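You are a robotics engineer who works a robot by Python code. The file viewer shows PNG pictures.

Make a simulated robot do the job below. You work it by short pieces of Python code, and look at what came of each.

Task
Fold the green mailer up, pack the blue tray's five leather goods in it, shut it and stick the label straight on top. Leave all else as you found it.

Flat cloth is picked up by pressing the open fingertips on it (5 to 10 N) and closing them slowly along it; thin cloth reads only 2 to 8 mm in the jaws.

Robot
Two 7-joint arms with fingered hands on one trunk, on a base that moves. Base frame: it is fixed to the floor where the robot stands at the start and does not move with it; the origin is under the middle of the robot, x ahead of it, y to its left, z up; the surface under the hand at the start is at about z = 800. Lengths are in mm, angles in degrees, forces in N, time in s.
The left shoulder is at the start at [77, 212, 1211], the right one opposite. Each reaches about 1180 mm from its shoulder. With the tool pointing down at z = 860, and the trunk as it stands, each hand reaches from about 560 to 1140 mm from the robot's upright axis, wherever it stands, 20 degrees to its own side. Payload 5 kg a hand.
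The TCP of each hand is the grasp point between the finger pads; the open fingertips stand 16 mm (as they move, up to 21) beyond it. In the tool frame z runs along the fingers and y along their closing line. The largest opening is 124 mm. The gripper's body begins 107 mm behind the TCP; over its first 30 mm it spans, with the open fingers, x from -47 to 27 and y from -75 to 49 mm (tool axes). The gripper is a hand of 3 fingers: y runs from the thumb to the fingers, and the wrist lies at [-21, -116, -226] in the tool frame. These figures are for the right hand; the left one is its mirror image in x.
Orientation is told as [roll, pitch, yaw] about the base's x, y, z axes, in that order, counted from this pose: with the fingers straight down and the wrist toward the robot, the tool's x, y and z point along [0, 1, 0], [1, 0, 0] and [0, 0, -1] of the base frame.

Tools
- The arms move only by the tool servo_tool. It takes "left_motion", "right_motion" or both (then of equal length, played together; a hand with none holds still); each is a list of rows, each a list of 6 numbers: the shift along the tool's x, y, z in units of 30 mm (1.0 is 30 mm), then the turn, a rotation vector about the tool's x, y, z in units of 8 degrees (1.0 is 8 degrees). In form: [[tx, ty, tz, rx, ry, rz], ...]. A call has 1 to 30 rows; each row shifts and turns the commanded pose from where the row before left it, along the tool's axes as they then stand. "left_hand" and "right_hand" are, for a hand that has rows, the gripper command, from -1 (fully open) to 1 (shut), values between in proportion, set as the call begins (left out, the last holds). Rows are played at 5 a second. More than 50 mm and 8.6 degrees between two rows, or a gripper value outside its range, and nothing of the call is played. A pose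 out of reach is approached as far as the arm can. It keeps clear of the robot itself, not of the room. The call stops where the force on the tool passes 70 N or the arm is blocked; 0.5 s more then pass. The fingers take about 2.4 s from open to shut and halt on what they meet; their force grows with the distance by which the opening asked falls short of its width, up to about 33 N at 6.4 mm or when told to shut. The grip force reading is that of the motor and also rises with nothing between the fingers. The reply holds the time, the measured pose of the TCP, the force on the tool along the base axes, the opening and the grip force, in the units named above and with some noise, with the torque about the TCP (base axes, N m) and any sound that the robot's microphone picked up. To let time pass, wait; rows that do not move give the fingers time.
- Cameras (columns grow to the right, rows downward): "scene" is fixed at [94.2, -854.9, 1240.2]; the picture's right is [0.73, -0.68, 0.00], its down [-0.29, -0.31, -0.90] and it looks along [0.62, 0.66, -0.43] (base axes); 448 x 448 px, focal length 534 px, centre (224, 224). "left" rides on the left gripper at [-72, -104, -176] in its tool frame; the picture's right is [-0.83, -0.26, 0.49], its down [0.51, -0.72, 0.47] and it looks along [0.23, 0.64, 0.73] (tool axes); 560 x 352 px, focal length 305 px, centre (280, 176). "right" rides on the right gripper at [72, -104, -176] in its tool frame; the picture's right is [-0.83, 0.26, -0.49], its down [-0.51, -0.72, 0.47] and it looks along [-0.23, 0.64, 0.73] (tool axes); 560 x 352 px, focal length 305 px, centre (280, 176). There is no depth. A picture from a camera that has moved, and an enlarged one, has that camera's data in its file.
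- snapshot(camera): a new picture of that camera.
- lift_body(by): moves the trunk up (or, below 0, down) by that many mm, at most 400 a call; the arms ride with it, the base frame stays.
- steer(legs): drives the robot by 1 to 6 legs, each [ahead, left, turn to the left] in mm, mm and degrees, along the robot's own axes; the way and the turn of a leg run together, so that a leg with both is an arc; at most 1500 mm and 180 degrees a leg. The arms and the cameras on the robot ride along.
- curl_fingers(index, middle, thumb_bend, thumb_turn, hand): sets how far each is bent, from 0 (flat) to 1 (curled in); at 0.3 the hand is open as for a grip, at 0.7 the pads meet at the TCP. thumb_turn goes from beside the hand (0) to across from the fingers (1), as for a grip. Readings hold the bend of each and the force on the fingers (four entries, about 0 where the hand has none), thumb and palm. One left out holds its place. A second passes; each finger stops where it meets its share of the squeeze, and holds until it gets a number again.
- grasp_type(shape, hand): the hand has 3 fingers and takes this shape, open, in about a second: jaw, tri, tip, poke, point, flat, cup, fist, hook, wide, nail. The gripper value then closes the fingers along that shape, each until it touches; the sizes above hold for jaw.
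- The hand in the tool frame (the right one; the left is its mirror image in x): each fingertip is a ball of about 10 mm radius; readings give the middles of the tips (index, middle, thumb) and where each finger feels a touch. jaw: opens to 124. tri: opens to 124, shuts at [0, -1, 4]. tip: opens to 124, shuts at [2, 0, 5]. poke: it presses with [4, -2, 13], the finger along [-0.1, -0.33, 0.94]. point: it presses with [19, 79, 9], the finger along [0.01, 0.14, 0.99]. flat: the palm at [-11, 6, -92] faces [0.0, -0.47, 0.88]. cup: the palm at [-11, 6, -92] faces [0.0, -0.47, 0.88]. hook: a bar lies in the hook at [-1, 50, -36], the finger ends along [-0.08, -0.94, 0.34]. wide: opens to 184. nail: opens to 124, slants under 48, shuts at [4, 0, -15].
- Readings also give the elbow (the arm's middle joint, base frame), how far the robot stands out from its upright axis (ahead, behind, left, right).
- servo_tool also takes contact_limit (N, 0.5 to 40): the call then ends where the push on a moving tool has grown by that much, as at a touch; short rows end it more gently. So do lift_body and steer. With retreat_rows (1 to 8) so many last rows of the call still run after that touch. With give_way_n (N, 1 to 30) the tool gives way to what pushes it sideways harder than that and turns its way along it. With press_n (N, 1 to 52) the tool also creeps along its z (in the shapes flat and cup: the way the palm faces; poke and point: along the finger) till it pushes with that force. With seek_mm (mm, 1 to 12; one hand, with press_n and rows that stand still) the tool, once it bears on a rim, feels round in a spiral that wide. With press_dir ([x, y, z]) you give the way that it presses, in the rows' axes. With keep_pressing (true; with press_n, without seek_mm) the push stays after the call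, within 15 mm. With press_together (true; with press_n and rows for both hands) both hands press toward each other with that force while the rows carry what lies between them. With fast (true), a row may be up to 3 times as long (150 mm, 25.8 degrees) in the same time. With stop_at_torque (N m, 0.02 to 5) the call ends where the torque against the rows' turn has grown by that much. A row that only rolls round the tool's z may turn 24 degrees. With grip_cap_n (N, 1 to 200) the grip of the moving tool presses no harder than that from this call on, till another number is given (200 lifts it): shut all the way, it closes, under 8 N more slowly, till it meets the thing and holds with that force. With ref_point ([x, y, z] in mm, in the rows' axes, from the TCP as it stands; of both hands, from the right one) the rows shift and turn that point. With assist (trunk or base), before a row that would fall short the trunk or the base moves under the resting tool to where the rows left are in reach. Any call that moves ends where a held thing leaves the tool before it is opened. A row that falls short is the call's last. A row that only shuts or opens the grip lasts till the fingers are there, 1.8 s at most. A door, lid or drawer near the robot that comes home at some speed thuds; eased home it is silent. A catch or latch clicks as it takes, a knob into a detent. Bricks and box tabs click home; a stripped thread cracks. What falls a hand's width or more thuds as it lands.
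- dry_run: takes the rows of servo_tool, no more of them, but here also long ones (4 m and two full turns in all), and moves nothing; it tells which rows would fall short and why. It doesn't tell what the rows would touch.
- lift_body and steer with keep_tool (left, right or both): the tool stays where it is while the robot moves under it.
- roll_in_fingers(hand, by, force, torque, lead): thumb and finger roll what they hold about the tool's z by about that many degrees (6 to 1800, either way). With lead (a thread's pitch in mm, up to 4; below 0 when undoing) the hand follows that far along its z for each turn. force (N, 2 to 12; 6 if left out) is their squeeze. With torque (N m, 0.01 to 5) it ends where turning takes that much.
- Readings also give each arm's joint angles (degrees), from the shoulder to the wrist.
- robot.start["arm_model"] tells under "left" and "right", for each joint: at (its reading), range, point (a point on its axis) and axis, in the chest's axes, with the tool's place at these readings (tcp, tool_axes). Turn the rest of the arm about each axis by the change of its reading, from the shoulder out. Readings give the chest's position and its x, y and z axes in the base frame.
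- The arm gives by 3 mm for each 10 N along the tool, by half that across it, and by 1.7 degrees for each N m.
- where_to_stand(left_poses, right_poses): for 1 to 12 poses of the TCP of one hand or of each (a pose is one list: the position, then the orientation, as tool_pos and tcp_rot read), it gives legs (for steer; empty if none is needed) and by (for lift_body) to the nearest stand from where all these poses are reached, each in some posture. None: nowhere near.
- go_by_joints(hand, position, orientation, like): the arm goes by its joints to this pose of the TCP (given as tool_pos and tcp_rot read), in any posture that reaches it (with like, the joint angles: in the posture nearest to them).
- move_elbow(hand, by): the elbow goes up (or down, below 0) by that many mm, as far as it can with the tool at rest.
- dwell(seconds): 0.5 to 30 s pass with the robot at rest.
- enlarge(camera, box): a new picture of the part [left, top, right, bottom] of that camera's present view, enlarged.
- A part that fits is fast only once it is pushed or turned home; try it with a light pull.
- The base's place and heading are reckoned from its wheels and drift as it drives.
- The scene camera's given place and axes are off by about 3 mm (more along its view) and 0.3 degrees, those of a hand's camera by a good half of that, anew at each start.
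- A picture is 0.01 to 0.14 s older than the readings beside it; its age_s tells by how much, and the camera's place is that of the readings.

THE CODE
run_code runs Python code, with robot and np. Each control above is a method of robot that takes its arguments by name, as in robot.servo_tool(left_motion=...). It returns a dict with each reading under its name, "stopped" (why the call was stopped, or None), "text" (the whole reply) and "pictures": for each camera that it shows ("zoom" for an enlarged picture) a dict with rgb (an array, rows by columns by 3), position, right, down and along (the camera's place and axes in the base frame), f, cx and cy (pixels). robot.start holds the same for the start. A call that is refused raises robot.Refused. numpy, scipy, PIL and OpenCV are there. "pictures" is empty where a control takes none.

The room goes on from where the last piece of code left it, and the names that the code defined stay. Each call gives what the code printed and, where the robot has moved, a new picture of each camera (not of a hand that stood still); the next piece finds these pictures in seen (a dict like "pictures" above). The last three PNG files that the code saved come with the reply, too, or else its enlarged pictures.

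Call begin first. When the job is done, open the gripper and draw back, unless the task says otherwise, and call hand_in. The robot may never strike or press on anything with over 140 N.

Request:
begin()

```text
The code runs in /workdir/runs/start0.
time_s: 0.0
left_tool_pos: [831.9, -80.9, 1002.4]
left_tcp_rot: [-0.1, 0.1, 0.0]
left_ft_force: [0.1, -0.3, 0.3]
left_moment: [0.01, 0.02, -0.01]
left_finger_gap: 123.4
left_finger_force: 0.0
left_shape: jaw
left_bend: [0.3, 0.3, 0.3, 0.97]
left_finger forces: [0.0, 0.0, 0.0, 0.0, 0.1, 0.0]
left_fingertips: [[-9.2, 71.5, 4.4], [15.9, 71.0, 6.0], [0.2, -72.6, 1.8]]
left_joint angles: [86.3, 4.6, -40.8, 91.6, 16.8, -103.6, 42.3]
left_elbow: [494.7, 230.4, 972.6]
right_tool_pos: [553.0, -624.5, 987.4]
right_tcp_rot: [-0.1, 0.1, 0.0]
right_ft_force: [0.4, -0.7, 0.5]
right_moment: [0.01, -0.01, 0.03]
right_finger_gap: 123.8
right_finger_force: 0.1
right_shape: jaw
right_bend: [0.3, 0.3, 0.3, 0.97]
right_finger forces: [0.0, 0.0, 0.0, 0.0, 0.0, 0.0]
right_fingertips: [[9.0, 70.7, 3.9], [-16.7, 71.8, 5.4], [0.5, -72.5, 2.3]]
right_joint angles: [22.2, 136.1, -38.2, 113.7, 16.3, 7.8, 108.3]
right_elbow: [145.6, -562.1, 1532.5]
trunk travel left (down, up): [-406.0, 157.0]
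robot x, y, heading: [2.4, -0.8, -0.1]
stands out: [927.0, 269.0, 309.0, 727.0]
chest position: [61.0, 0.3, 1220.1]
chest axes: [[0.8721, 0.0, -0.4892], [0.0, 1.0, 0.0], [0.4892, 0.0, 0.8721]]
at 0 s; pictures: scene, right, left
```

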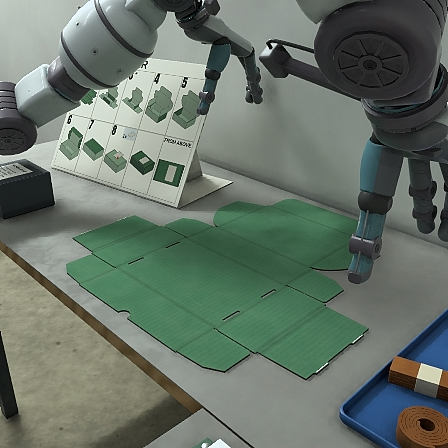

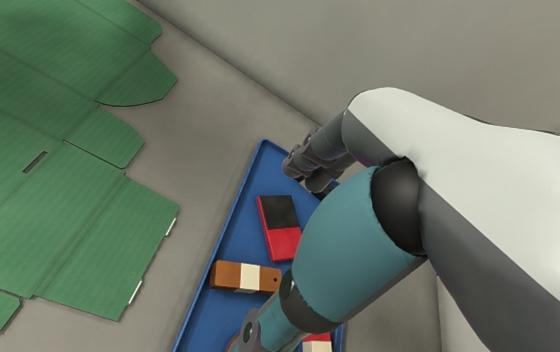

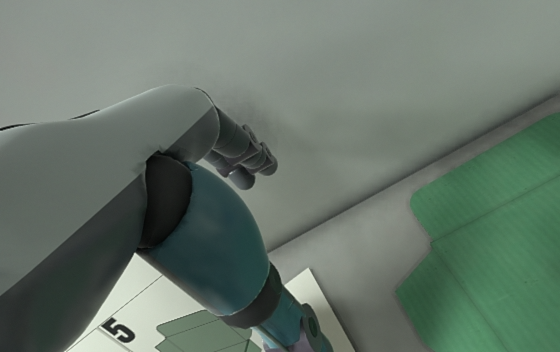

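```python
import numpy as np, cv2, os, json
from PIL import Image
print(robot.start.keys())
print({k:(v if k!='rgb' else v.shape) for k,v in robot.start['pictures']['scene'].items()})
print(robot.start['arm_model'])
r=robot.enlarge(camera='scene', box=[45,55,215,225])
z=r['pictures']['zoom']; print({k:(v if k!='rgb' else v.shape) for k,v in z.items()})
Image.fromarray(z['rgb']).save('a.png')
r=robot.enlarge(camera='scene', box=[55,130,385,448])
z=r['pictures']['zoom']
Image.fromarray(z['rgb']).save('b.png')
print(r['text'])
```

```text
dict_keys(['stopped', 'text', 'time_s', 'left_tool_pos', 'left_tcp_rot', 'left_ft_force', 'left_moment', 'left_finger_gap', 'left_finger_force', 'left_shape', 'left_bend', 'left_finger forces', 'left_fingertips', 'left_joint angles', 'left_elbow', 'right_tool_pos', 'right_tcp_rot', 'right_ft_force', 'right_moment', 'right_finger_gap', 'right_finger_force', 'right_shape', 'right_bend', 'right_finger forces', 'right_fingertips', 'right_joint angles', 'right_elbow', 'trunk travel left (down, up)', 'robot x, y, heading', 'stands out', 'chest position', 'chest axes', 'pictures', 'arm_model'])
{'position': array([  94.2, -854.9, 1240.2]), 'right': array([ 0.7316, -0.6817,  0.    ]), 'down': array([-0.2905, -0.3118, -0.9046]), 'along': array([ 0.6167,  0.6619, -0.4262]), 'f': 533.9, 'cx': 224.0, 'cy': 224.0, 'age_s': 0.099, 'rgb': (448, 448, 3)}
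{'left': {'at': [86.29, 4.62, -40.83, 91.56, 16.79, -103.58, 42.26], 'range': [[-66.0, 170.0], [-23.0, 147.0], [-147.0, 147.0], [2.0, 144.0], [-164.0, 164.0], [-115.0, 115.0], [-172.0, 172.0]], 'point': [[20.0, 127.9, 0.0], [20.0, 211.7, 0.0], [162.7, 223.3, -9.3], [499.5, 226.8, -3.9], [545.8, 136.7, 101.0], [568.1, -59.6, 327.1], [618.5, -59.6, 305.0]], 'axis': [[0.0, -1.0, 0.0], [0.0647, 0.0, 0.9979], [-0.9947, -0.0805, 0.0645], [0.0185, -0.7542, -0.6564], [-0.0744, 0.6536, -0.7531], [-0.2704, -0.7402, -0.6157], [-0.9156, 0.0, 0.4021]], 'slides': [False, False, False, False, False, False, False], 'tcp': [779.5, -80.9, 187.1], 'tool_axes': [[0.0, 1.0, 0.0], [0.8722, 0.0, 0.4892], [0.4892, 0.0, -0.8722]]}, 'right': {'at': [22.24, 136.05, -38.18, 113.7, 16.31, 7.79, 108.32], 'range': [[-66.0, 170.0], [-23.0, 147.0], [-147.0, 147.0], [2.0, 144.0], [-164.0, 164.0], [-115.0, 115.0], [-172.0, 172.0]], 'point': [[20.0, -128.0, 0.0], [20.0, -211.7, 0.0], [-19.1, -311.3, 95.6], [-78.4, -559.7, 315.2], [56.1, -607.2, 285.0], [333.7, -645.8, 177.1], [384.1, -645.8, 155.1]], 'axis': [[0.0, -1.0, 0.0], [-0.9256, 0.0, -0.3785], [-0.2725, -0.694, 0.6664], [0.3657, 0.5659, 0.7389], [0.9244, -0.1286, -0.359], [0.3814, 0.3143, 0.8693], [0.9158, 0.0, -0.4017]], 'slides': [False, False, False, False, False, False, False], 'tcp': [545.1, -624.5, 37.2], 'tool_axes': [[0.0, 1.0, 0.0], [0.8719, 0.0, 0.4896], [0.4896, 0.0, -0.8719]]}}
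{'position': array([  94.2, -854.9, 1240.2]), 'right': array([ 0.7316, -0.6817,  0.    ]), 'down': array([-0.2905, -0.3118, -0.9046]), 'along': array([ 0.6167,  0.6619, -0.4262]), 'f': 1407.1, 'cx': 471.7, 'cy': 445.4, 'age_s': 0.099, 'rgb': (448, 448, 3)}
1.36 times; it has an f, cx and cy of its own
at 0 s; pictures: a.png, b.png
```

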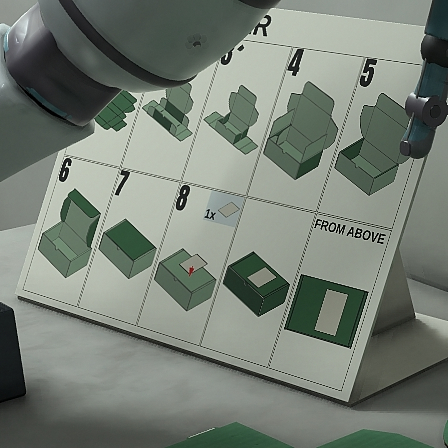

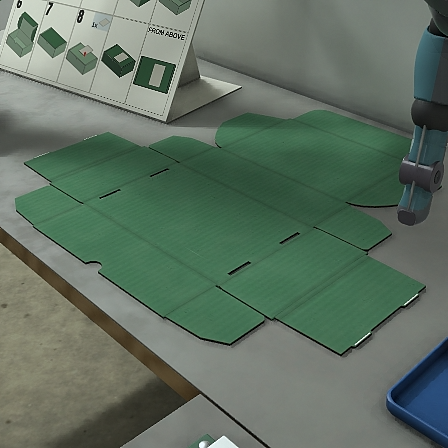

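```python
lib = r'''
import numpy as np, cv2, os, json, pickle
from PIL import Image, ImageDraw
from scipy.spatial.transform import Rotation as Rot
np.set_printoptions(precision=1, suppress=True, linewidth=160)
R0=np.array([[0,1,0],[1,0,0],[0,0,-1.]]).T
def A(*a): return np.array(a,float)
def unit(v):
    v=np.array(v,float); return v/np.linalg.norm(v)
def rpy2R(rpy): return Rot.from_euler('xyz',rpy,degrees=True).as_matrix()@R0
def R2rpy(R): return Rot.from_matrix(R@R0.T).as_euler('xyz',degrees=True)
def rot(axis,deg): return Rot.from_rotvec(unit(axis)*np.radians(deg)).as_matrix()
def Rzy(z,y):
    z=unit(z); y=np.array(y,float); y=unit(y-z*(y@z)); return np.array([np.cross(y,z),y,z]).T
def ray(c,u,v):
    d=np.array(c['along'])+np.array(c['right'])*(u-c['cx'])/c['f']+np.array(c['down'])*(v-c['cy'])/c['f']
    return np.array(c['position'],float),unit(d)
def bp(c,u,v,z=800):
    o,d=ray(c,u,v); return o+d*(z-o[2])/d[2]
def bpp(c,u,v,p0,n):
    o,d=ray(c,u,v); n=np.array(n,float); return o+d*((np.array(p0)-o)@n)/(d@n)
def proj(c,p):
    q=np.array(p,float)-c['position']; w=q@c['along']
    return np.stack([c['cx']+c['f']*(q@c['right'])/w, c['cy']+c['f']*(q@c['down'])/w],-1)
def tri(*obs):
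    M=np.zeros((3,3)); b=np.zeros(3); rs=[]
    for c,u,v in obs:
        o,d=ray(c,u,v); P=np.eye(3)-np.outer(d,d); M+=P; b+=P@o; rs.append((o,P))
    p=np.linalg.solve(M,b); return p,[round(float(np.linalg.norm(P@(p-o))),1) for o,P in rs]
def save(c,name,s=1):
    im=Image.fromarray(c['rgb'] if isinstance(c,dict) else c)
    if s!=1: im=im.resize((int(im.width*s),int(im.height*s)),Image.BICUBIC)
    im.save(name)
'''
open('/workdir/lib.py','w').write(lib); exec(lib)
S0=robot.start['pictures']
c=S0['scene']
for n,(u,v) in dict(sideR_far=(368,330),sideR_near=(307,378),front_earR=(232,371),notch=(123,312),earL=(67,272),sideL_near=(73,238),sideL_far=(135,215),slotR1=(230,316),slotR2=(268,293),slotL1=(136,260),slotL2=(172,245),card_br=(177,208),card_bl=(52,168),tray_corner=(340,412),blackbox=(53,205),table_edge1=(0,243),table_edge2=(190,412),label=(215,442),wall1=(240,178),wall2=(440,245),base=(233,183)).items():
    print(n,bp(c,u,v))
for nm,box in dict(a=[70,70,130,130],b=[110,65,170,125],c=[150,75,210,135]).items():
    z=robot.enlarge(camera='scene',box=box)['pictures']['zoom']; save(z,nm+'.png')
```

```text
sideR_far [ 643.8 -552.5  800. ]
sideR_near [ 508.5 -556.4  800. ]
front_earR [ 451.2 -486.   800. ]
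notch [ 423.5 -289.1  800. ]
earL [ 419.8 -131.3  800. ]
sideL_near [487.7 -26.7 800. ]
sideL_far [629.4 -18.5 800. ]
slotR1 [ 528.9 -400.8  800. ]
slotR2 [ 612.5 -396.6  800. ]
slotL1 [ 524.8 -174.3  800. ]
slotL2 [ 603.3 -172.3  800. ]
card_br [713.  -48.3 800. ]
card_bl [640.9 359.8 800. ]
tray_corner [ 492.2 -616.1  800. ]
blackbox [533.  140.9 800. ]
table_edge1 [381.7  44.7 800. ]
table_edge2 [ 370.7 -502.9  800. ]
label [ 363.  -552.7  800. ]
wall1 [933.1 -10.1 800. ]
wall2 [ 953.3 -498.5  800. ]
base [897.9 -22.8 800. ]
at 0 s; pictures: a.png, b.png, c.png
```

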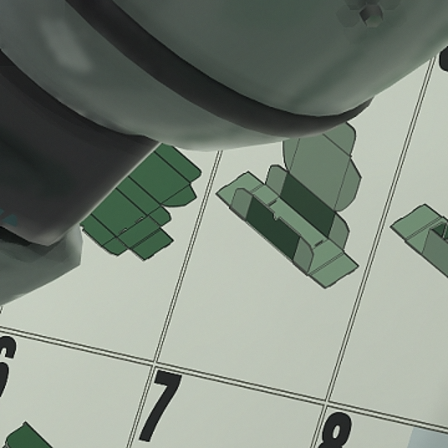

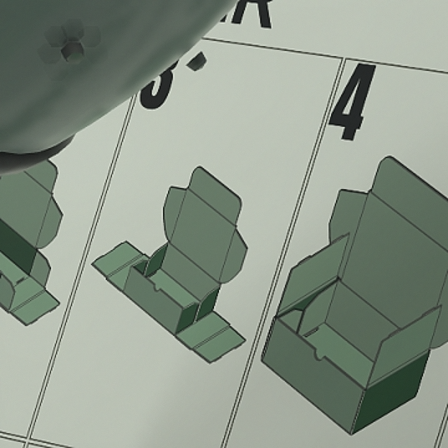

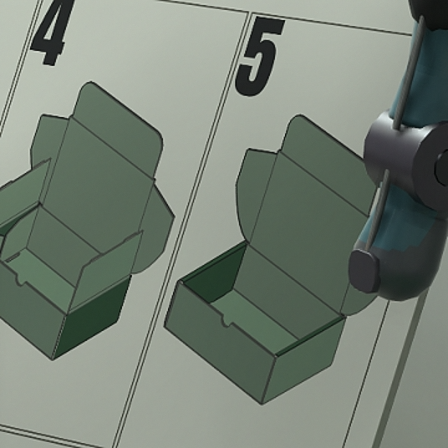

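```python
lib2 = r'''
ST={}
def upd(r):
    for k,v in r.items():
        if k not in('pictures',): ST[k]=v
    return r
def pose(h): return np.array(ST[h+'_tool_pos'],float), rpy2R(ST[h+'_tcp_rot'])
def tips(h):
    p,R=pose(h); return p+np.array(ST[h+'_fingertips'])@R.T
def rep(hs=('left','right'),r=None):
    if isinstance(hs,str): hs=(hs,)
    for h in hs:
        print(h,'p',A(*ST[h+'_tool_pos']),'rpy',A(*ST[h+'_tcp_rot']),'F',A(*ST[h+'_ft_force']),'gap',ST.get(h+'_finger_gap'),'ff',ST.get(h+'_finger forces'))
    if ST.get('stopped'): print('STOPPED:',ST['stopped'])
def extra(r):
    keys=[k for k in r.keys()]
    out=[l for l in r['text'].split('\n') if not any(l.startswith(k+':') for k in KNOWN)]
    out=[l for l in out if l.strip()]
    if out: print('  >>',' | '.join(out))
KNOWN=[k for k in robot.start.keys() if k not in('stopped','text')]
def interp(p0,Ra,p1,Rb,n):
    rv=Rot.from_matrix(Ra.T@Rb).as_rotvec()
    return [(p0+(p1-p0)*i/n, Ra@Rot.from_rotvec(rv*i/n).as_matrix()) for i in range(1,n+1)]
def nsteps(p0,Ra,p1,Rb,step,ang):
    a=np.degrees(np.linalg.norm(Rot.from_matrix(Ra.T@Rb).as_rotvec()))
    return max(1,int(np.ceil(np.linalg.norm(p1-p0)/step-1e-6)),int(np.ceil(a/ang-1e-6)))
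def torows(p,R,path):
    rows=[]
    for q,Q in path:
        rows.append([float(x) for x in list(R.T@(q-p)/30)+list(np.degrees(Rot.from_matrix(R.T@Q).as_rotvec())/8)])
        p,R=q,Q
    return rows
def plan(L=None,Rr=None,step=30,ang=7,start=None):
    W={h:w for h,w in(('left',L),('right',Rr)) if w is not None}
    for h in W:
        if isinstance(W[h],tuple): W[h]=[W[h]]
    cur={h:(start[h] if start and h in start else pose(h)) for h in W}; st=dict(cur)
    n=max(len(w) for w in W.values()); paths={h:[] for h in W}
    for i in range(n):
        tg={}
        for h in W:
            q,Q=W[h][min(i,len(W[h])-1)]
            tg[h]=(cur[h][0] if q is None else np.array(q,float), cur[h][1] if Q is None else Q)
        k=max(nsteps(*cur[h],*tg[h],step,ang) for h in W)
        for h in W:
            paths[h]+=interp(*cur[h],*tg[h],k); cur[h]=tg[h]
    return {h:torows(*st[h],paths[h]) for h in W}
def mv(L=None,R=None,step=30,ang=7,lh=None,rh=None,quiet=False,hold=0,start=None,**kw):
    rows=plan(L,R,step,ang,start)
    for h in rows: rows[h]+= [[0.]*6]*hold
    n=len(next(iter(rows.values())))
    for i in range(0,n,30):
        a={h+'_motion':rows[h][i:i+30] for h in rows}
        if lh is not None and 'left' in rows: a['left_hand']=lh
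        if rh is not None and 'right' in rows: a['right_hand']=rh
        r=upd(robot.servo_tool(**a,**kw)); extra(r)
        if r['stopped']: break
    if not quiet: rep(tuple(rows.keys()))
    return r
def mv1(h,W,g=None,**kw):
    return mv(L=W,lh=g,**kw) if h=='left' else mv(R=W,rh=g,**kw)
def dry(L=None,R=None,step=40,ang=8):
    rows=plan(L,R,step,ang)
    n=len(next(iter(rows.values())))
    if n>30: rows=plan(L,R,step*n/20,ang*n/20)
    r=robot.dry_run(**{h+'_motion':rows[h][:30] for h in rows}); print(r['text']); return r
def shape(h,s):
    r=upd(robot.grasp_type(shape=s,hand=h)); extra(r); return r
def snap(cam): return robot.snapshot(camera=cam)['pictures'][cam]
def zoom(cam,box): return robot.enlarge(camera=cam,box=[int(b) for b in box])['pictures']['zoom']
CAM={'left':dict(p=A(-72,-104,-176),r=A(-.83,-.26,.49),d=A(.51,-.72,.47),a=A(.23,.64,.73)),
     'right':dict(p=A(72,-104,-176),r=A(-.83,.26,-.49),d=A(-.51,-.72,.47),a=A(-.23,.64,.73))}
'''
open('/workdir/lib2.py','w').write(lib2); exec(lib2)
upd(robot.start)
for h in CAM:
    p,R=pose(h); c=S0[h]
    CAM[h]=dict(p=R.T@(c['position']-p),r=R.T@c['right'],d=R.T@c['down'],a=R.T@c['along'])
    print({k:np.round(v,3).tolist() for k,v in CAM[h].items()})
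Rl=rpy2R([0,25,0])
dry(L=(A(600,-150,1100),Rl))
```

```text
{'p': [-73.505, -104.205, -174.79], 'r': [-0.829, -0.26, 0.495], 'd': [0.508, -0.72, 0.473], 'a': [0.233, 0.644, 0.729]}
{'p': [71.596, -104.004, -174.044], 'r': [-0.83, 0.262, -0.492], 'd': [-0.508, -0.719, 0.474], 'a': [-0.23, 0.643, 0.73]}
every row is in reach
left fingertips at the last pose, as now bent (base frame): [[662.0, -159.0, 1066.0], [662.0, -134.0, 1065.0], [533.0, -150.0, 1128.0]]
at 0 s; pictures: scene
```

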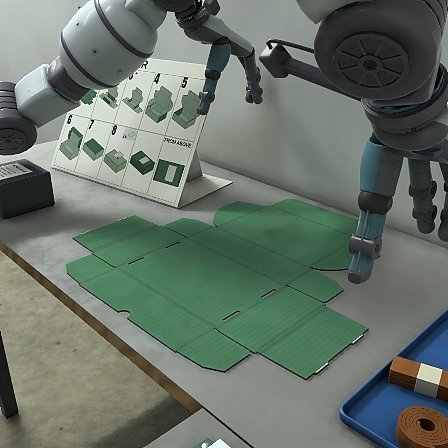

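```python
r=mv(L=(A(560,-150,1080),rpy2R([0,25,0])),step=40)
print(ST['left_elbow'],ST['left_joint angles'],ST['chest position'])
c1=r['pictures']['left']; save(c1,'a.png',2)
```

```text
>> left joints allow a turn about the tool's z of: [220.0, -120.0]
left p [ 561.6 -152.9 1081. ] rpy [ 0.2 24.5  0.2] F [0.3 0.7 0.9] gap 123.9 ff [0.1, 0.0, 0.0, 0.0, 0.0, 0.0]
[549.1, 280.3, 1167.9] [113.0, 12.2, -67.5, 108.6, 77.2, -112.7, 90.3] [60.5, -0.4, 1218.9]
Traceback (most recent call last):
  File "code4", line 4, in <module>
    c1=r['pictures']['left']; save(c1,'a.png',2)
       ~~~~~~~~~~~~~^^^^^^^^
KeyError: 'left'
at 2 s; pictures: scene, left
```

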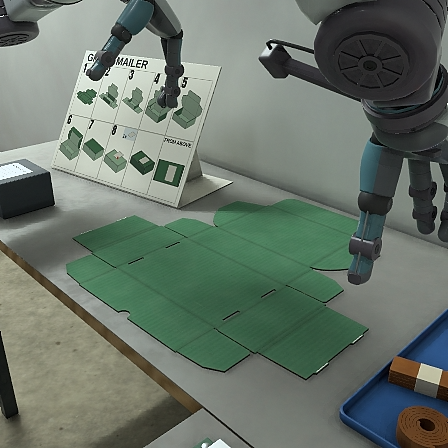

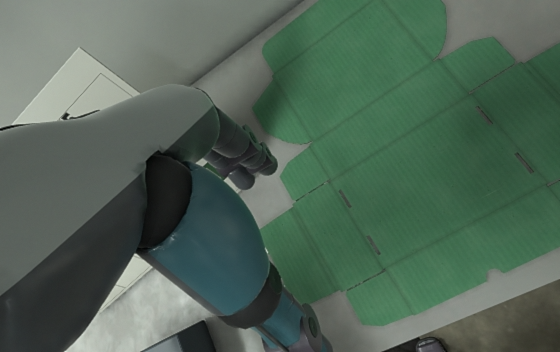

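```python
lib3=r'''
def ortho(c,x0,x1,y0,y1,z=803,s=2,grid=50):
    xs=np.arange(x1,x0,-1/s); ys=np.arange(y1,y0,-1/s)
    X,Y=np.meshgrid(xs,ys,indexing='ij'); P=np.stack([X,Y,np.full_like(X,z)],-1)
    uv=proj(c,P).astype(np.float32); 
    w=(P-c['position'])@c['along']; uv[w<0]=-10
    im=cv2.remap(np.ascontiguousarray(c['rgb']),uv[...,0]-0.5,uv[...,1]-0.5,cv2.INTER_CUBIC)
    if grid:
        for x in range(int(np.ceil(x0/grid)*grid),int(x1)+1,grid):
            v=int(round((x1-x)*s)); cv2.putText(im,str(x),(2,v-2),0,0.4,(255,255,0),1)
            for y in range(int(np.ceil(y0/grid)*grid),int(y1)+1,grid):
                u=int(round((y1-y)*s)); cv2.drawMarker(im,(u,v),(255,255,0),cv2.MARKER_CROSS,7,1)
        for y in range(int(np.ceil(y0/grid)*grid),int(y1)+1,grid):
            u=int(round((y1-y)*s)); cv2.putText(im,str(y),(u-14,12),0,0.4,(255,255,0),1)
    return im
def enh(im,lo=1,hi=99.5):
    a,b=np.percentile(im,[lo,hi]); return np.clip((im.astype(float)-a)/(b-a)*255,0,255).astype(np.uint8)
'''
open('/workdir/lib3.py','w').write(lib3); exec(lib3)
c1=snap('left'); s1=snap('scene')
save(ortho(c1,350,980,-600,20,s=1.6),'a.png')
save(ortho(s1,350,980,-600,20,s=1.6),'b.png')
for u,v in [((231,315),(525,163)),((269,293),(486,115)),((136,260),(373,245)),((172,245),(345,199))]:
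    print(tri((s1,*u),(c1,*v)))
```

```text
(array([ 525.1, -406.2,  806.2]), [0.4, 0.4])
(array([ 604.5, -404.9,  807.1]), [0.6, 0.6])
(array([ 518.7, -182.5,  805.7]), [0.8, 0.8])
(array([ 597.2, -179.9,  805. ]), [0.3, 0.3])
at 2 s; pictures: a.png, b.png
```

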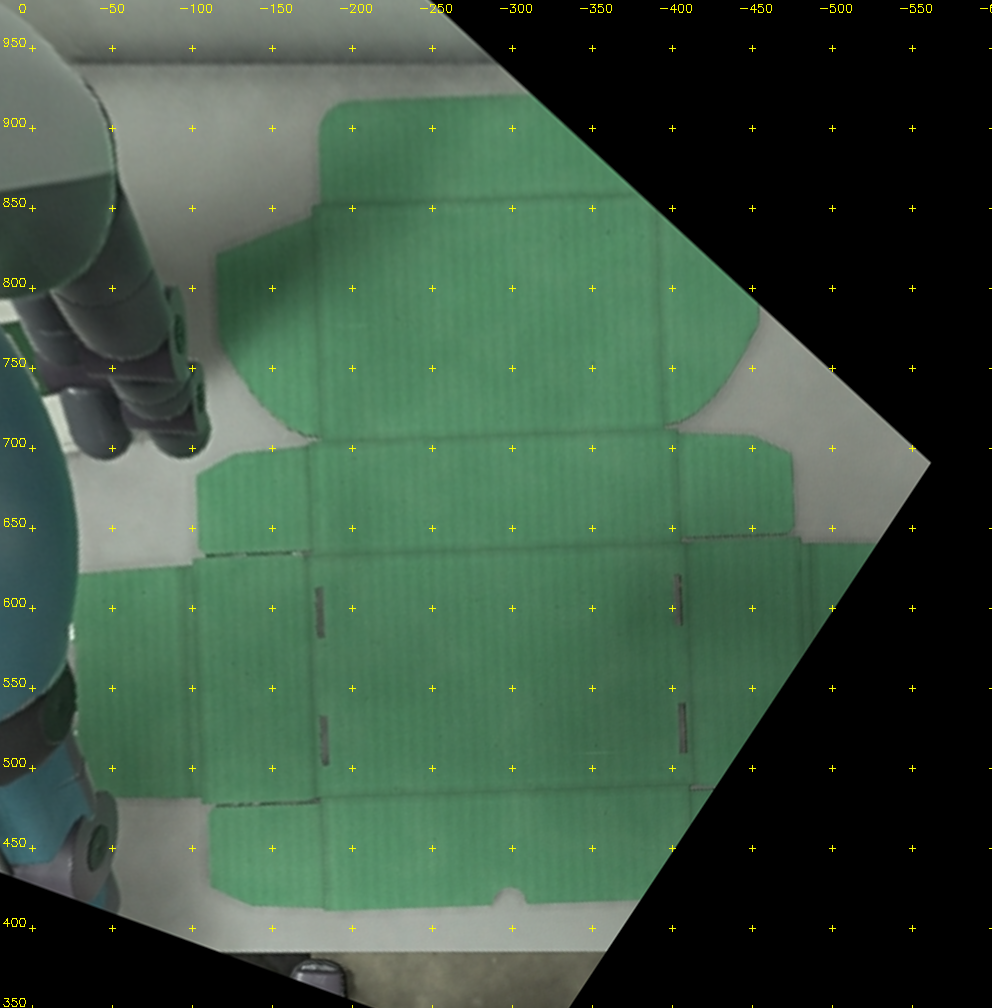

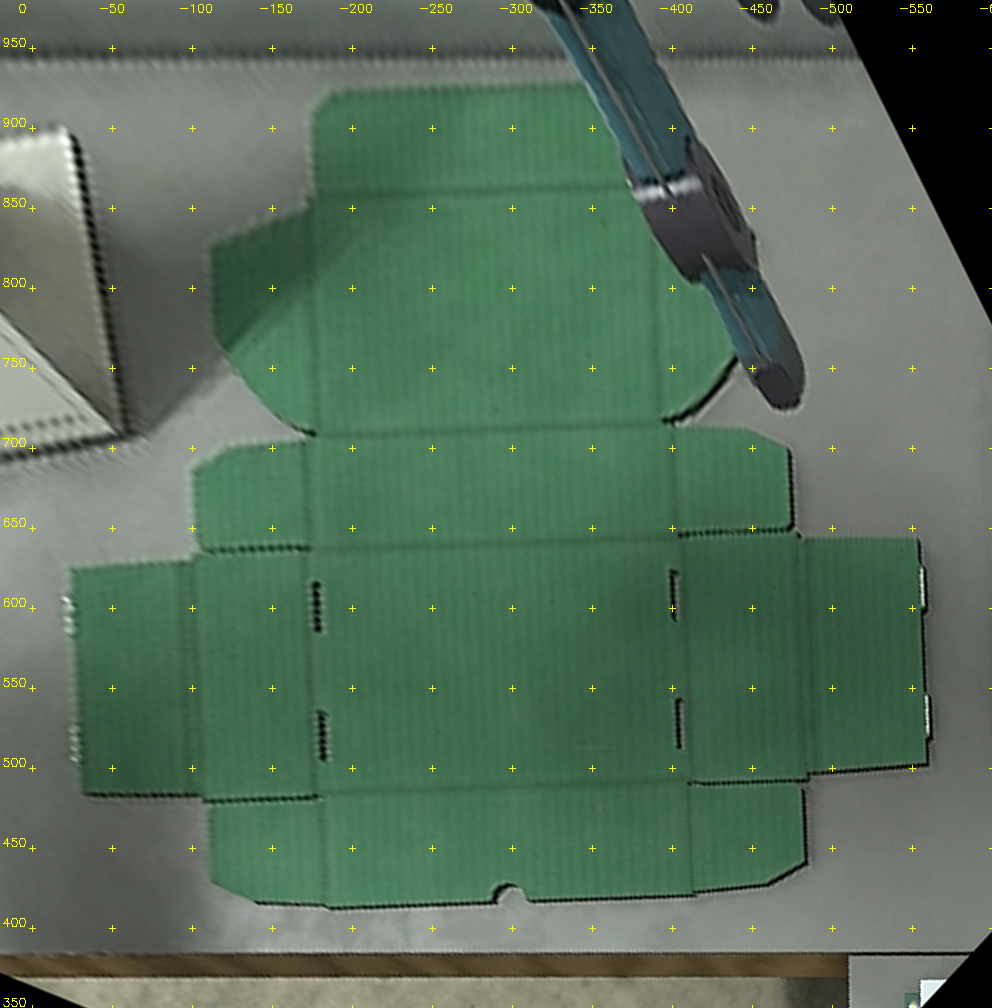

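```python
def sheet(ims,name,cols=2):
    ims=[i['rgb'] if isinstance(i,dict) else i for i in ims]
    H=max(i.shape[0] for i in ims); W=max(i.shape[1] for i in ims)
    rows=(len(ims)+cols-1)//cols; o=np.zeros((rows*H,cols*W,3),np.uint8)
    for k,i in enumerate(ims): o[(k//cols)*H:(k//cols)*H+i.shape[0],(k%cols)*W:(k%cols)*W+i.shape[1]]=i
    Image.fromarray(o).save(name)
sheet([zoom('scene',b) for b in ([70,48,140,118],[55,110,115,170],[95,118,155,178],[135,128,200,193])],'a.png')
sheet([zoom('scene',b) for b in ([0,150,75,225],[180,388,240,448],[330,330,448,448],[290,310,380,400])],'b.png')
```

```text
at 2 s; pictures: a.png, b.png
```

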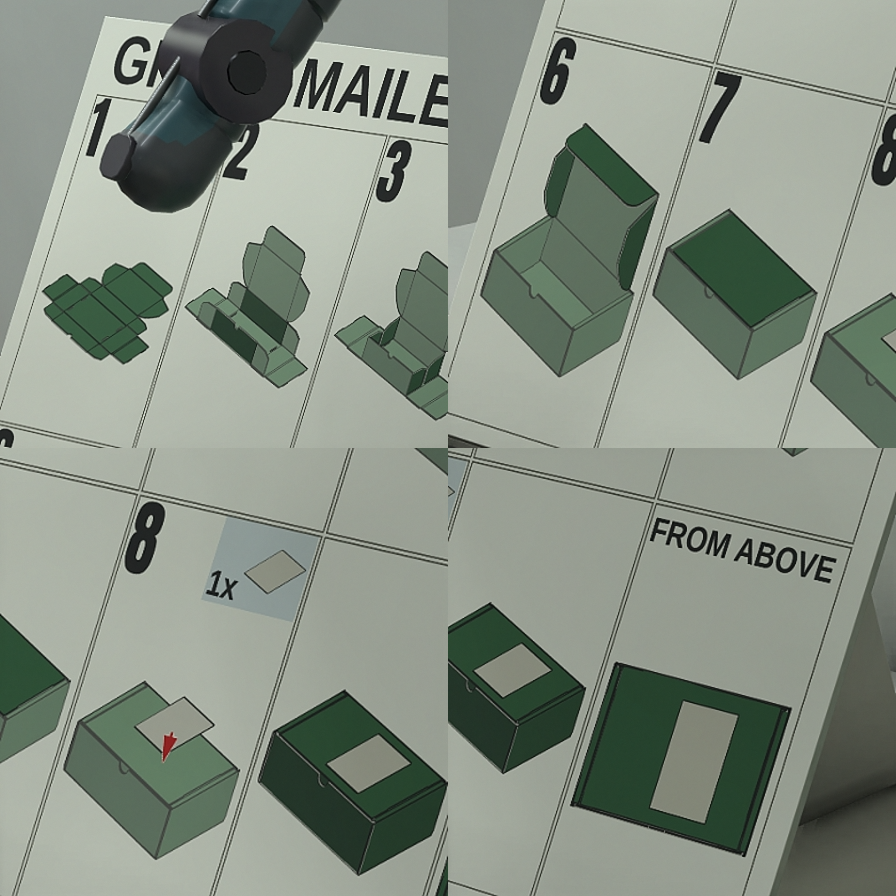

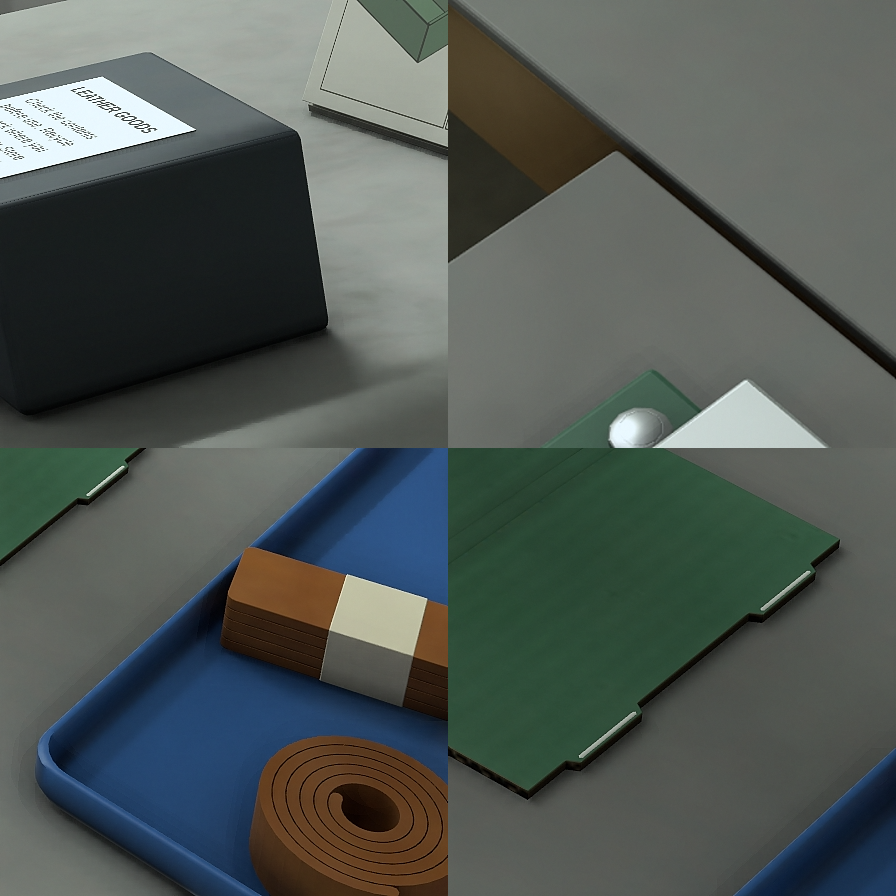

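```python
dry(L=(A(480,220,1080),rpy2R([0,25,0])))
dry(R=(A(480,-850,1080),rpy2R([0,25,0])))
r=mv(L=(A(480,220,1080),rpy2R([0,25,0])),step=40)
c2=snap('left'); save(c2,'a.png',2)
```

```text
every row is in reach
left fingertips at the last pose, as now bent (base frame): [[541.0, 214.0, 1045.0], [542.0, 239.0, 1043.0], [413.0, 223.0, 1108.0]]
every row is in reach
right fingertips at the last pose, as now bent (base frame): [[544.0, -841.0, 1045.0], [544.0, -866.0, 1044.0], [415.0, -850.0, 1107.0]]
  >> left joints allow a turn about the tool's z of: [220.0, -130.0]
left p [ 480.6  223.6 1079.5] rpy [-0.2 25.1 -0.1] F [-0.5 -0.2 -0.9] gap 123.9 ff [0.0, 0.0, 0.0, 0.0, 0.0, 0.0]
at 5 s; pictures: scene, left, a.png
```

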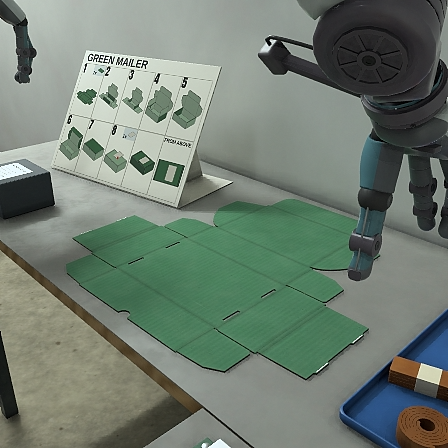

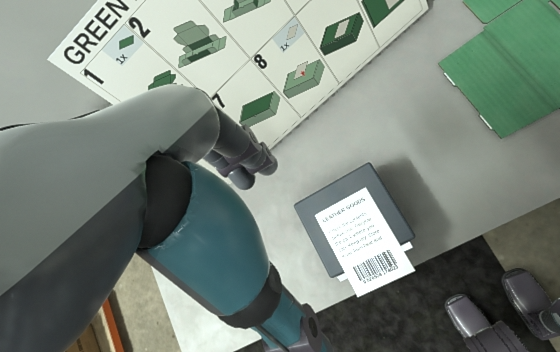

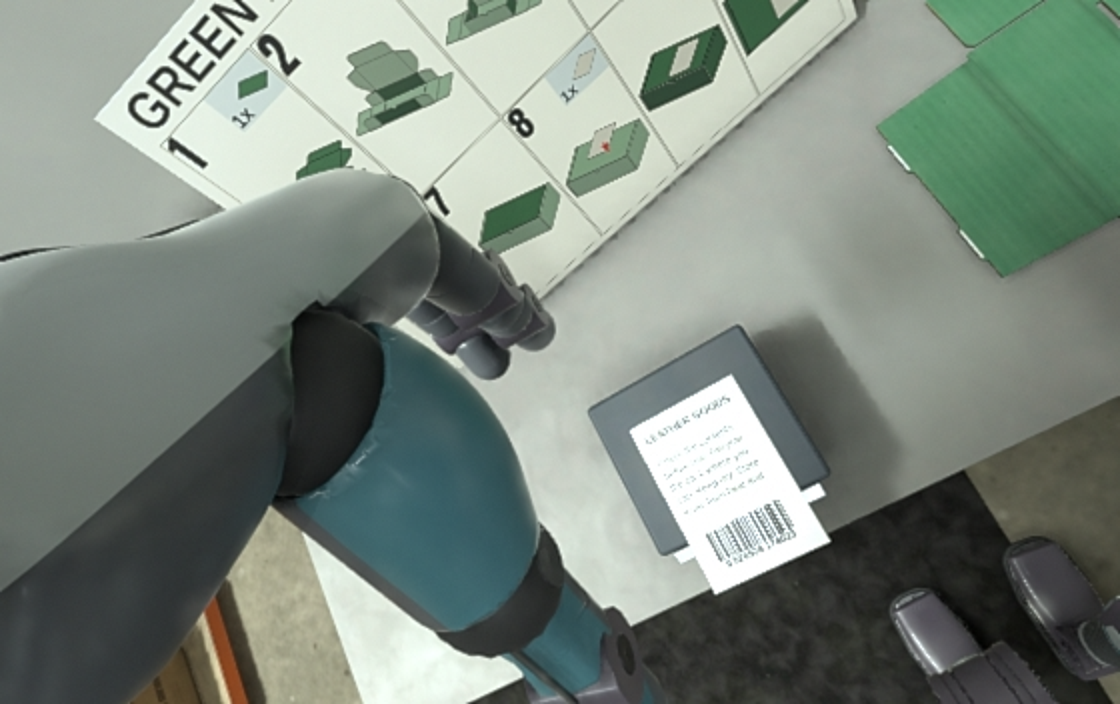

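```python
sheet([zoom('left',[280,140,440,310]),zoom('left',[270,0,440,100])],'b.png',cols=1)
r=mv(R=(A(480,-850,1080),rpy2R([0,25,0])),step=40)
c3=snap('right'); save(c3,'a.png',2)
save(ortho(c3,150,980,-1100,-400,s=1.2),'c.png')
```

```text
>> right joints allow a turn about the tool's z of: [30.0, -70.0]
right p [ 478.  -851.6 1080.3] rpy [ 0.2 24.9 -0.3] F [-0.2 -0.1 -0.6] gap 123.7 ff [0.0, 0.0, 0.1, 0.0, 0.1, 0.0]
at 7 s; pictures: scene, right, b.png, a.png, c.png
```

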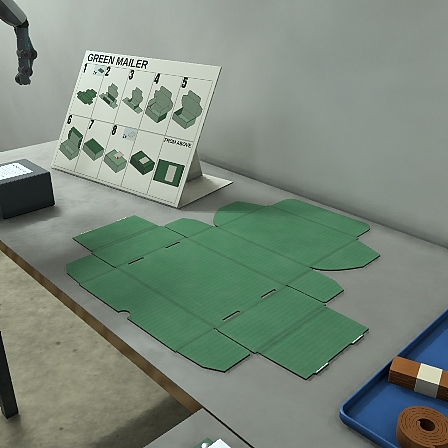

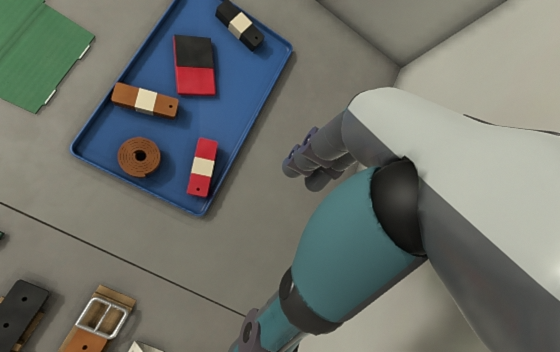

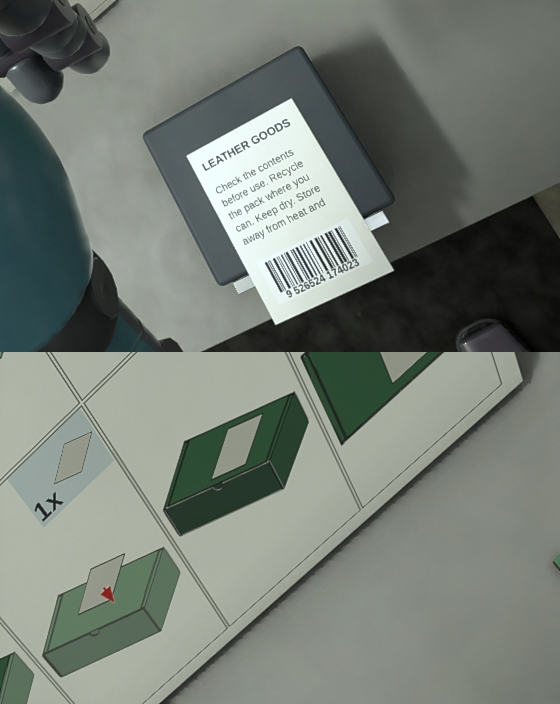

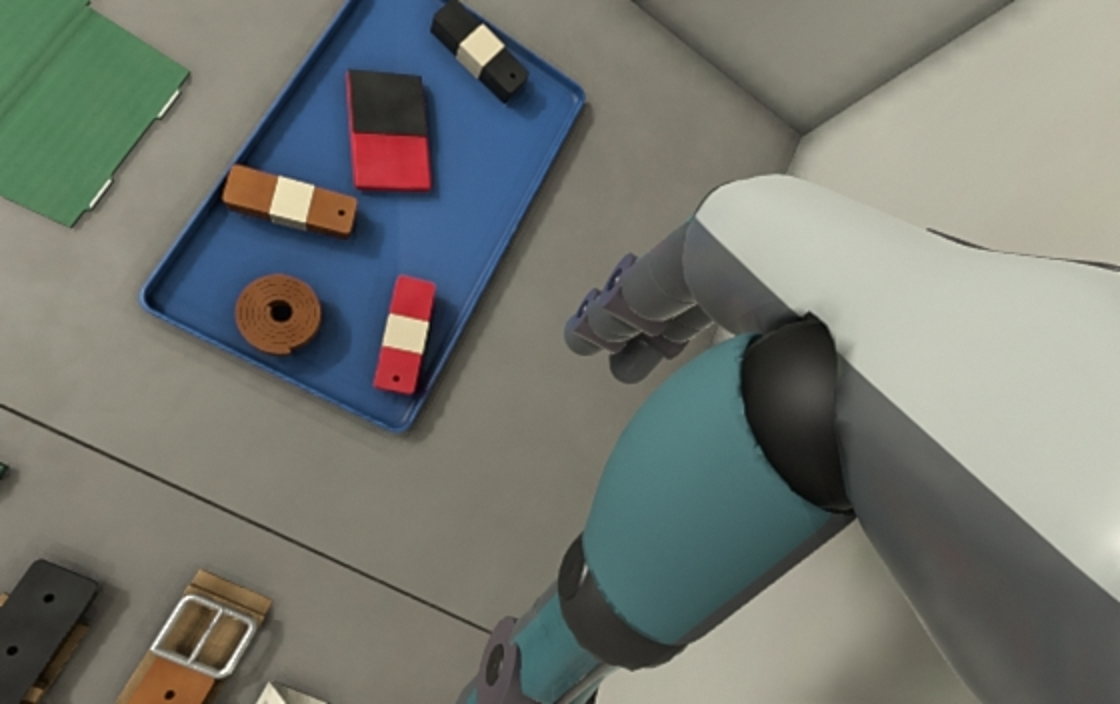

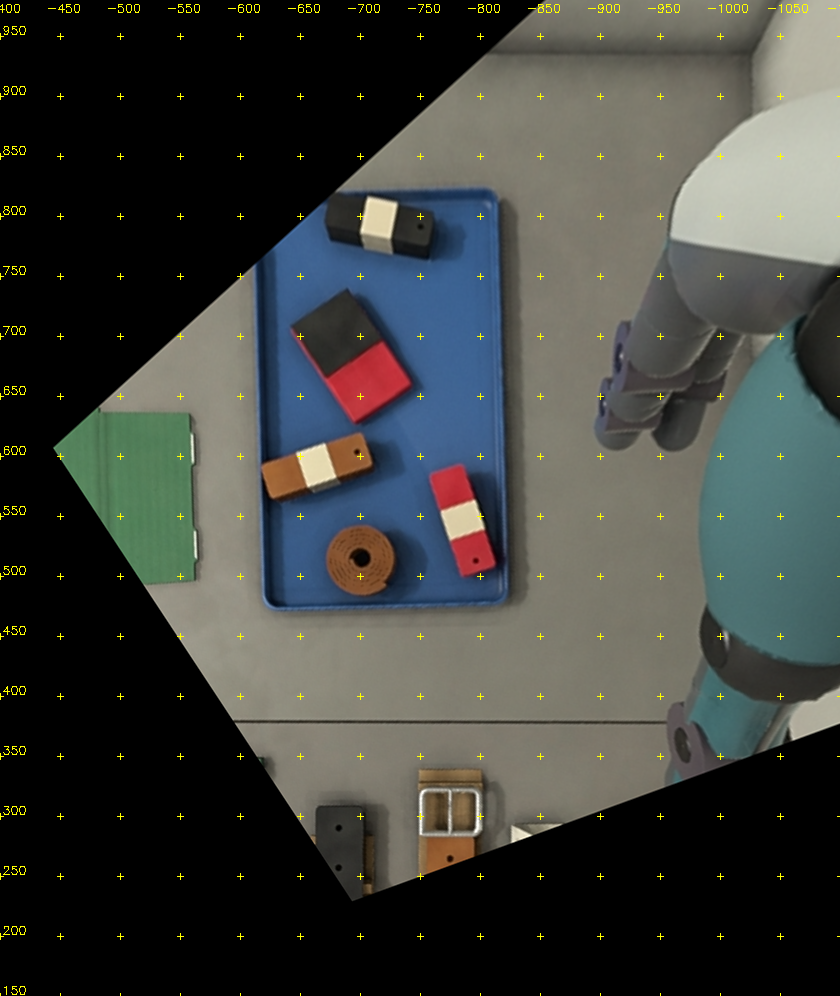

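```python
s2=snap('scene'); pickle.dump(dict(S0=S0,c1=c1,c2=c2,c3=c3,s2=s2),open('/workdir/init.pkl','wb'))
sheet([zoom('scene',b) for b in ([60,200,170,310],[150,170,260,280],[280,190,390,300],[150,290,260,400])],'b.png')
W=[(A(520,-200,1080),rpy2R([0,10,-43])),(A(560,-330,900),rpy2R([0,0,-43]))]
dry(L=W)
r=mv(L=W,step=40)
print(ST['left_elbow'],ST['left_joint angles'],ST['chest position'])
ims=[]
for s in ['jaw','nail','poke','point']:
    shape('left',s); print(s,ST['left_fingertips'],ST['left_bend'],ST['left_finger_gap'])
    ims.append(zoom('scene',[100,50,330,280]))
sheet(ims,'a.png')
```

```text
every row is in reach
left fingertips at the last pose, as now bent (base frame): [[602.0, -384.0, 896.0], [620.0, -366.0, 895.0], [504.0, -279.0, 899.0]]
  >> left joints allow a turn about the tool's z of: [190.0, -120.0]
left p [ 557.7 -332.5  899.2] rpy [ -0.3   0.3 -43.3] F [-0.3 -0.4  0.9] gap 124.0 ff [0.1, 0.0, 0.0, 0.0, 0.0, 0.0]
[553.0, 202.3, 1143.0] [111.6, 3.1, -93.6, 105.4, 48.6, -70.6, 65.7] [60.8, 0.9, 1221.3]
jaw [[-9.2, 71.5, 4.4], [16.3, 71.4, 5.6], [0.2, -72.6, 1.8]] [0.3, 0.3, 0.3, 0.97] 124.0
nail [[-0.9, 67.2, 5.0], [13.7, -3.4, -50.8], [0.2, -72.6, 1.8]] [0.32, 0.9, 0.3, 0.97] 119.1
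poke [[-3.3, 2.5, 3.7], [12.9, -3.9, -52.0], [-19.9, 0.9, -43.9]] [0.7, 0.9, 1.0, 0.87] 0.0
point [[-19.3, 78.4, -1.7], [13.4, -9.3, -62.5], [-23.9, 39.6, -33.8]] [0.27, 0.96, 0.99, 0.6] 0.0
at 16 s; pictures: scene, left, b.png, a.png
```

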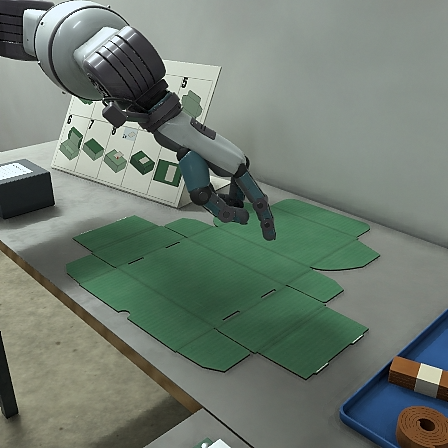

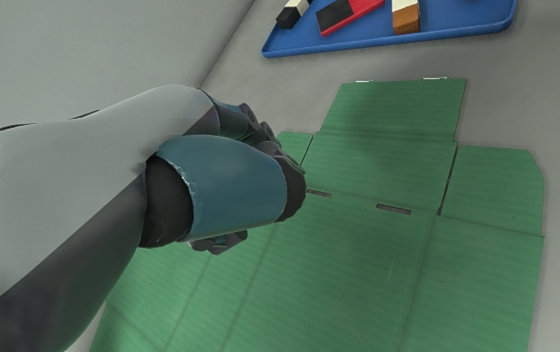

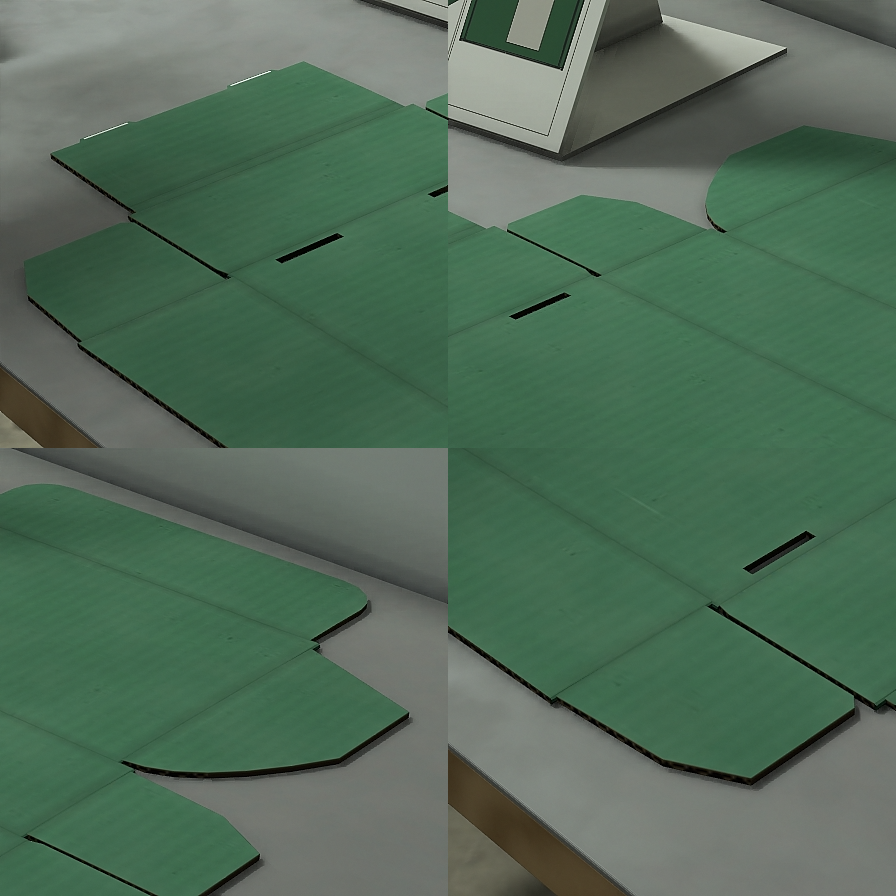

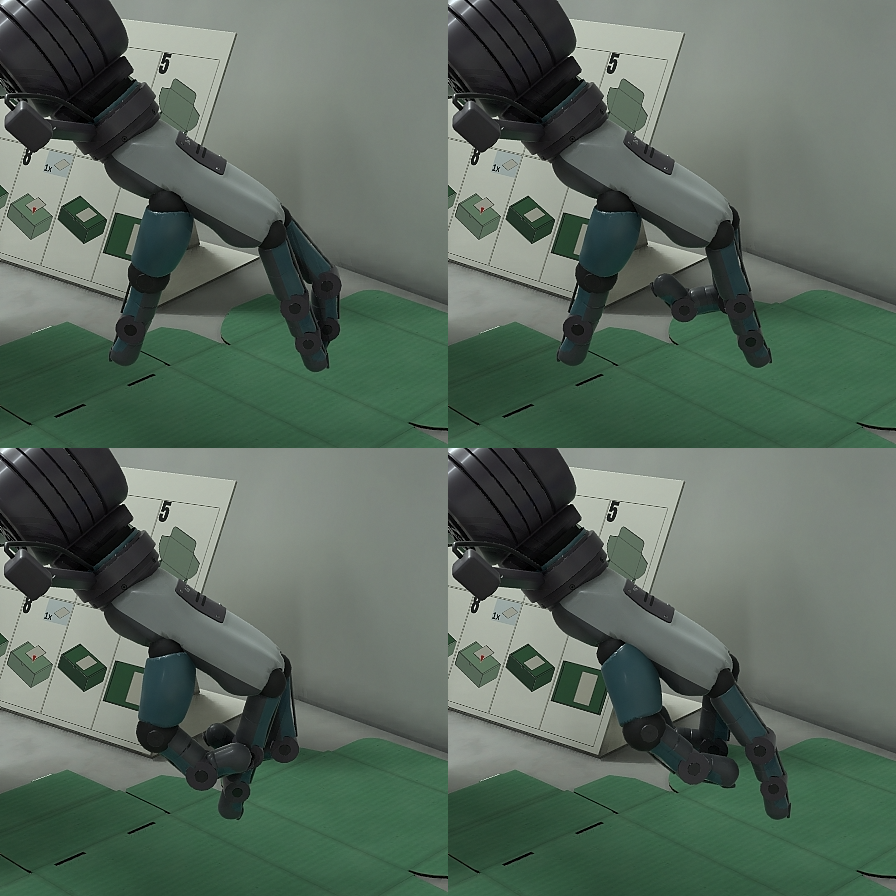

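```python
def grip(h,g,n=6,**kw):
    r=upd(robot.servo_tool(**{h+'_motion':[[0.]*6]*n,h+'_hand':float(g)},**kw)); 
    out=[l for l in r['text'].split('\n') if l.strip() and not any(l.startswith(k+':') for k in KNOWN) and 'joints allow' not in l]
    if out: print('  >>',' | '.join(out))
    return r
def extra(r):
    out=[l for l in r['text'].split('\n') if l.strip() and not any(l.startswith(k+':') for k in KNOWN) and 'joints allow' not in l]
    if out: print('  >>',' | '.join(out))
shape('left','nail')
ims=[];NZ={}
for g in [0,0.25,0.45,0.75]:
    grip('left',g,n=8); print(g,ST['left_fingertips'],ST['left_bend'],ST['left_finger_gap'])
    z=zoom('scene',[175,150,275,250]); NZ[g]=(z,pose('left'),np.array(ST['left_fingertips']))
    im=z['rgb'].copy()
    for t in tips('left'):
        u=proj(z,t); cv2.circle(im,(int(u[0]),int(u[1])),2,(255,0,0),-1)
    ims.append(im)
sheet(ims,'a.png')
```

```text
>> left_mean force: [0.0, 0.01, -0.01] | right_mean force: [0.06, -0.08, 0.1]
0 [[-1.3, 41.3, -2.6], [12.9, -4.0, -56.3], [-0.1, -42.1, -4.8]] [0.53, 0.93, 0.45, 1.0] 62.1
  >> left_mean force: [0.05, -0.01, 0.1] | right_mean force: [0.0, -0.08, -0.15]
0.25 [[-3.7, 33.2, -15.3], [13.0, -4.3, -56.8], [-3.5, -33.3, -15.6]] [0.65, 0.93, 0.46, 1.0] 45.4
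  >> left_mean force: [0.03, 0.01, 0.03] | right_mean force: [0.08, 0.13, -0.11]
0.45 [[-4.2, 27.0, -14.4], [13.0, -4.3, -56.8], [-2.6, -28.2, -15.8]] [0.7, 0.93, 0.5, 1.0] 33.2
  >> left_mean force: [0.02, -0.17, 0.06] | right_mean force: [0.07, 0.17, 0.01]
0.75 [[-4.8, 18.1, -14.4], [13.0, -4.3, -56.8], [-2.9, -18.8, -15.6]] [0.73, 0.93, 0.5, 1.0] 15.0
at 28 s; pictures: scene, left, a.png
```

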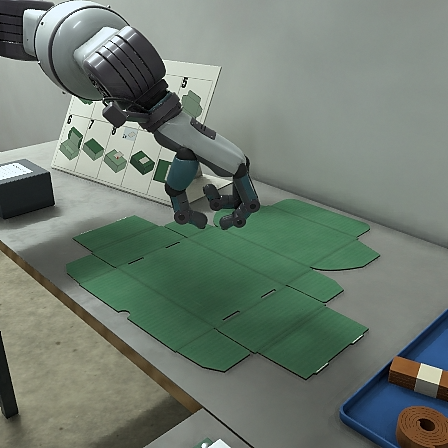

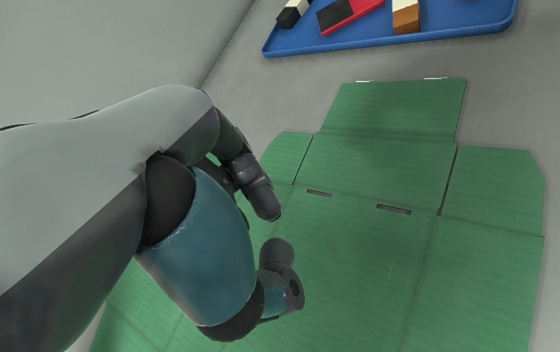

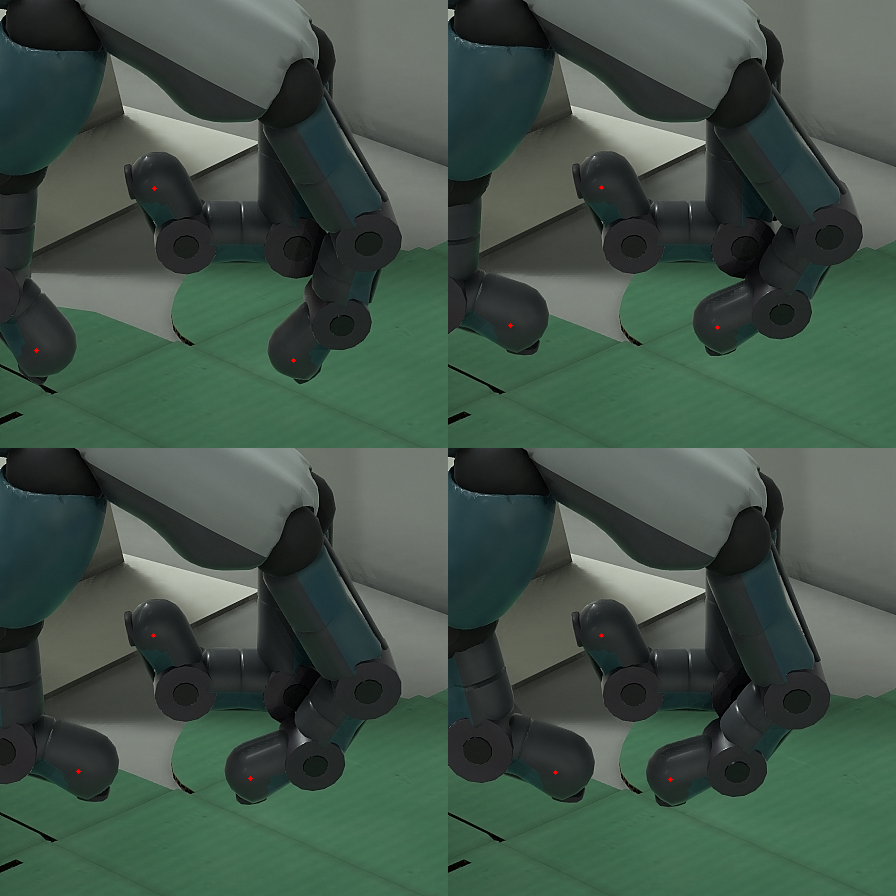

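```python
sheet([zoom('scene',b) for b in ([345,235,385,275],[285,350,325,390],[212,345,252,385],[105,295,145,335])],'a.png')
sheet([enh(zoom('scene',b)['rgb']) for b in ([338,210,378,250],[310,270,350,310],[60,250,100,290],[65,220,105,260])],'b.png')
```

```text
at 28 s; pictures: a.png, b.png
```

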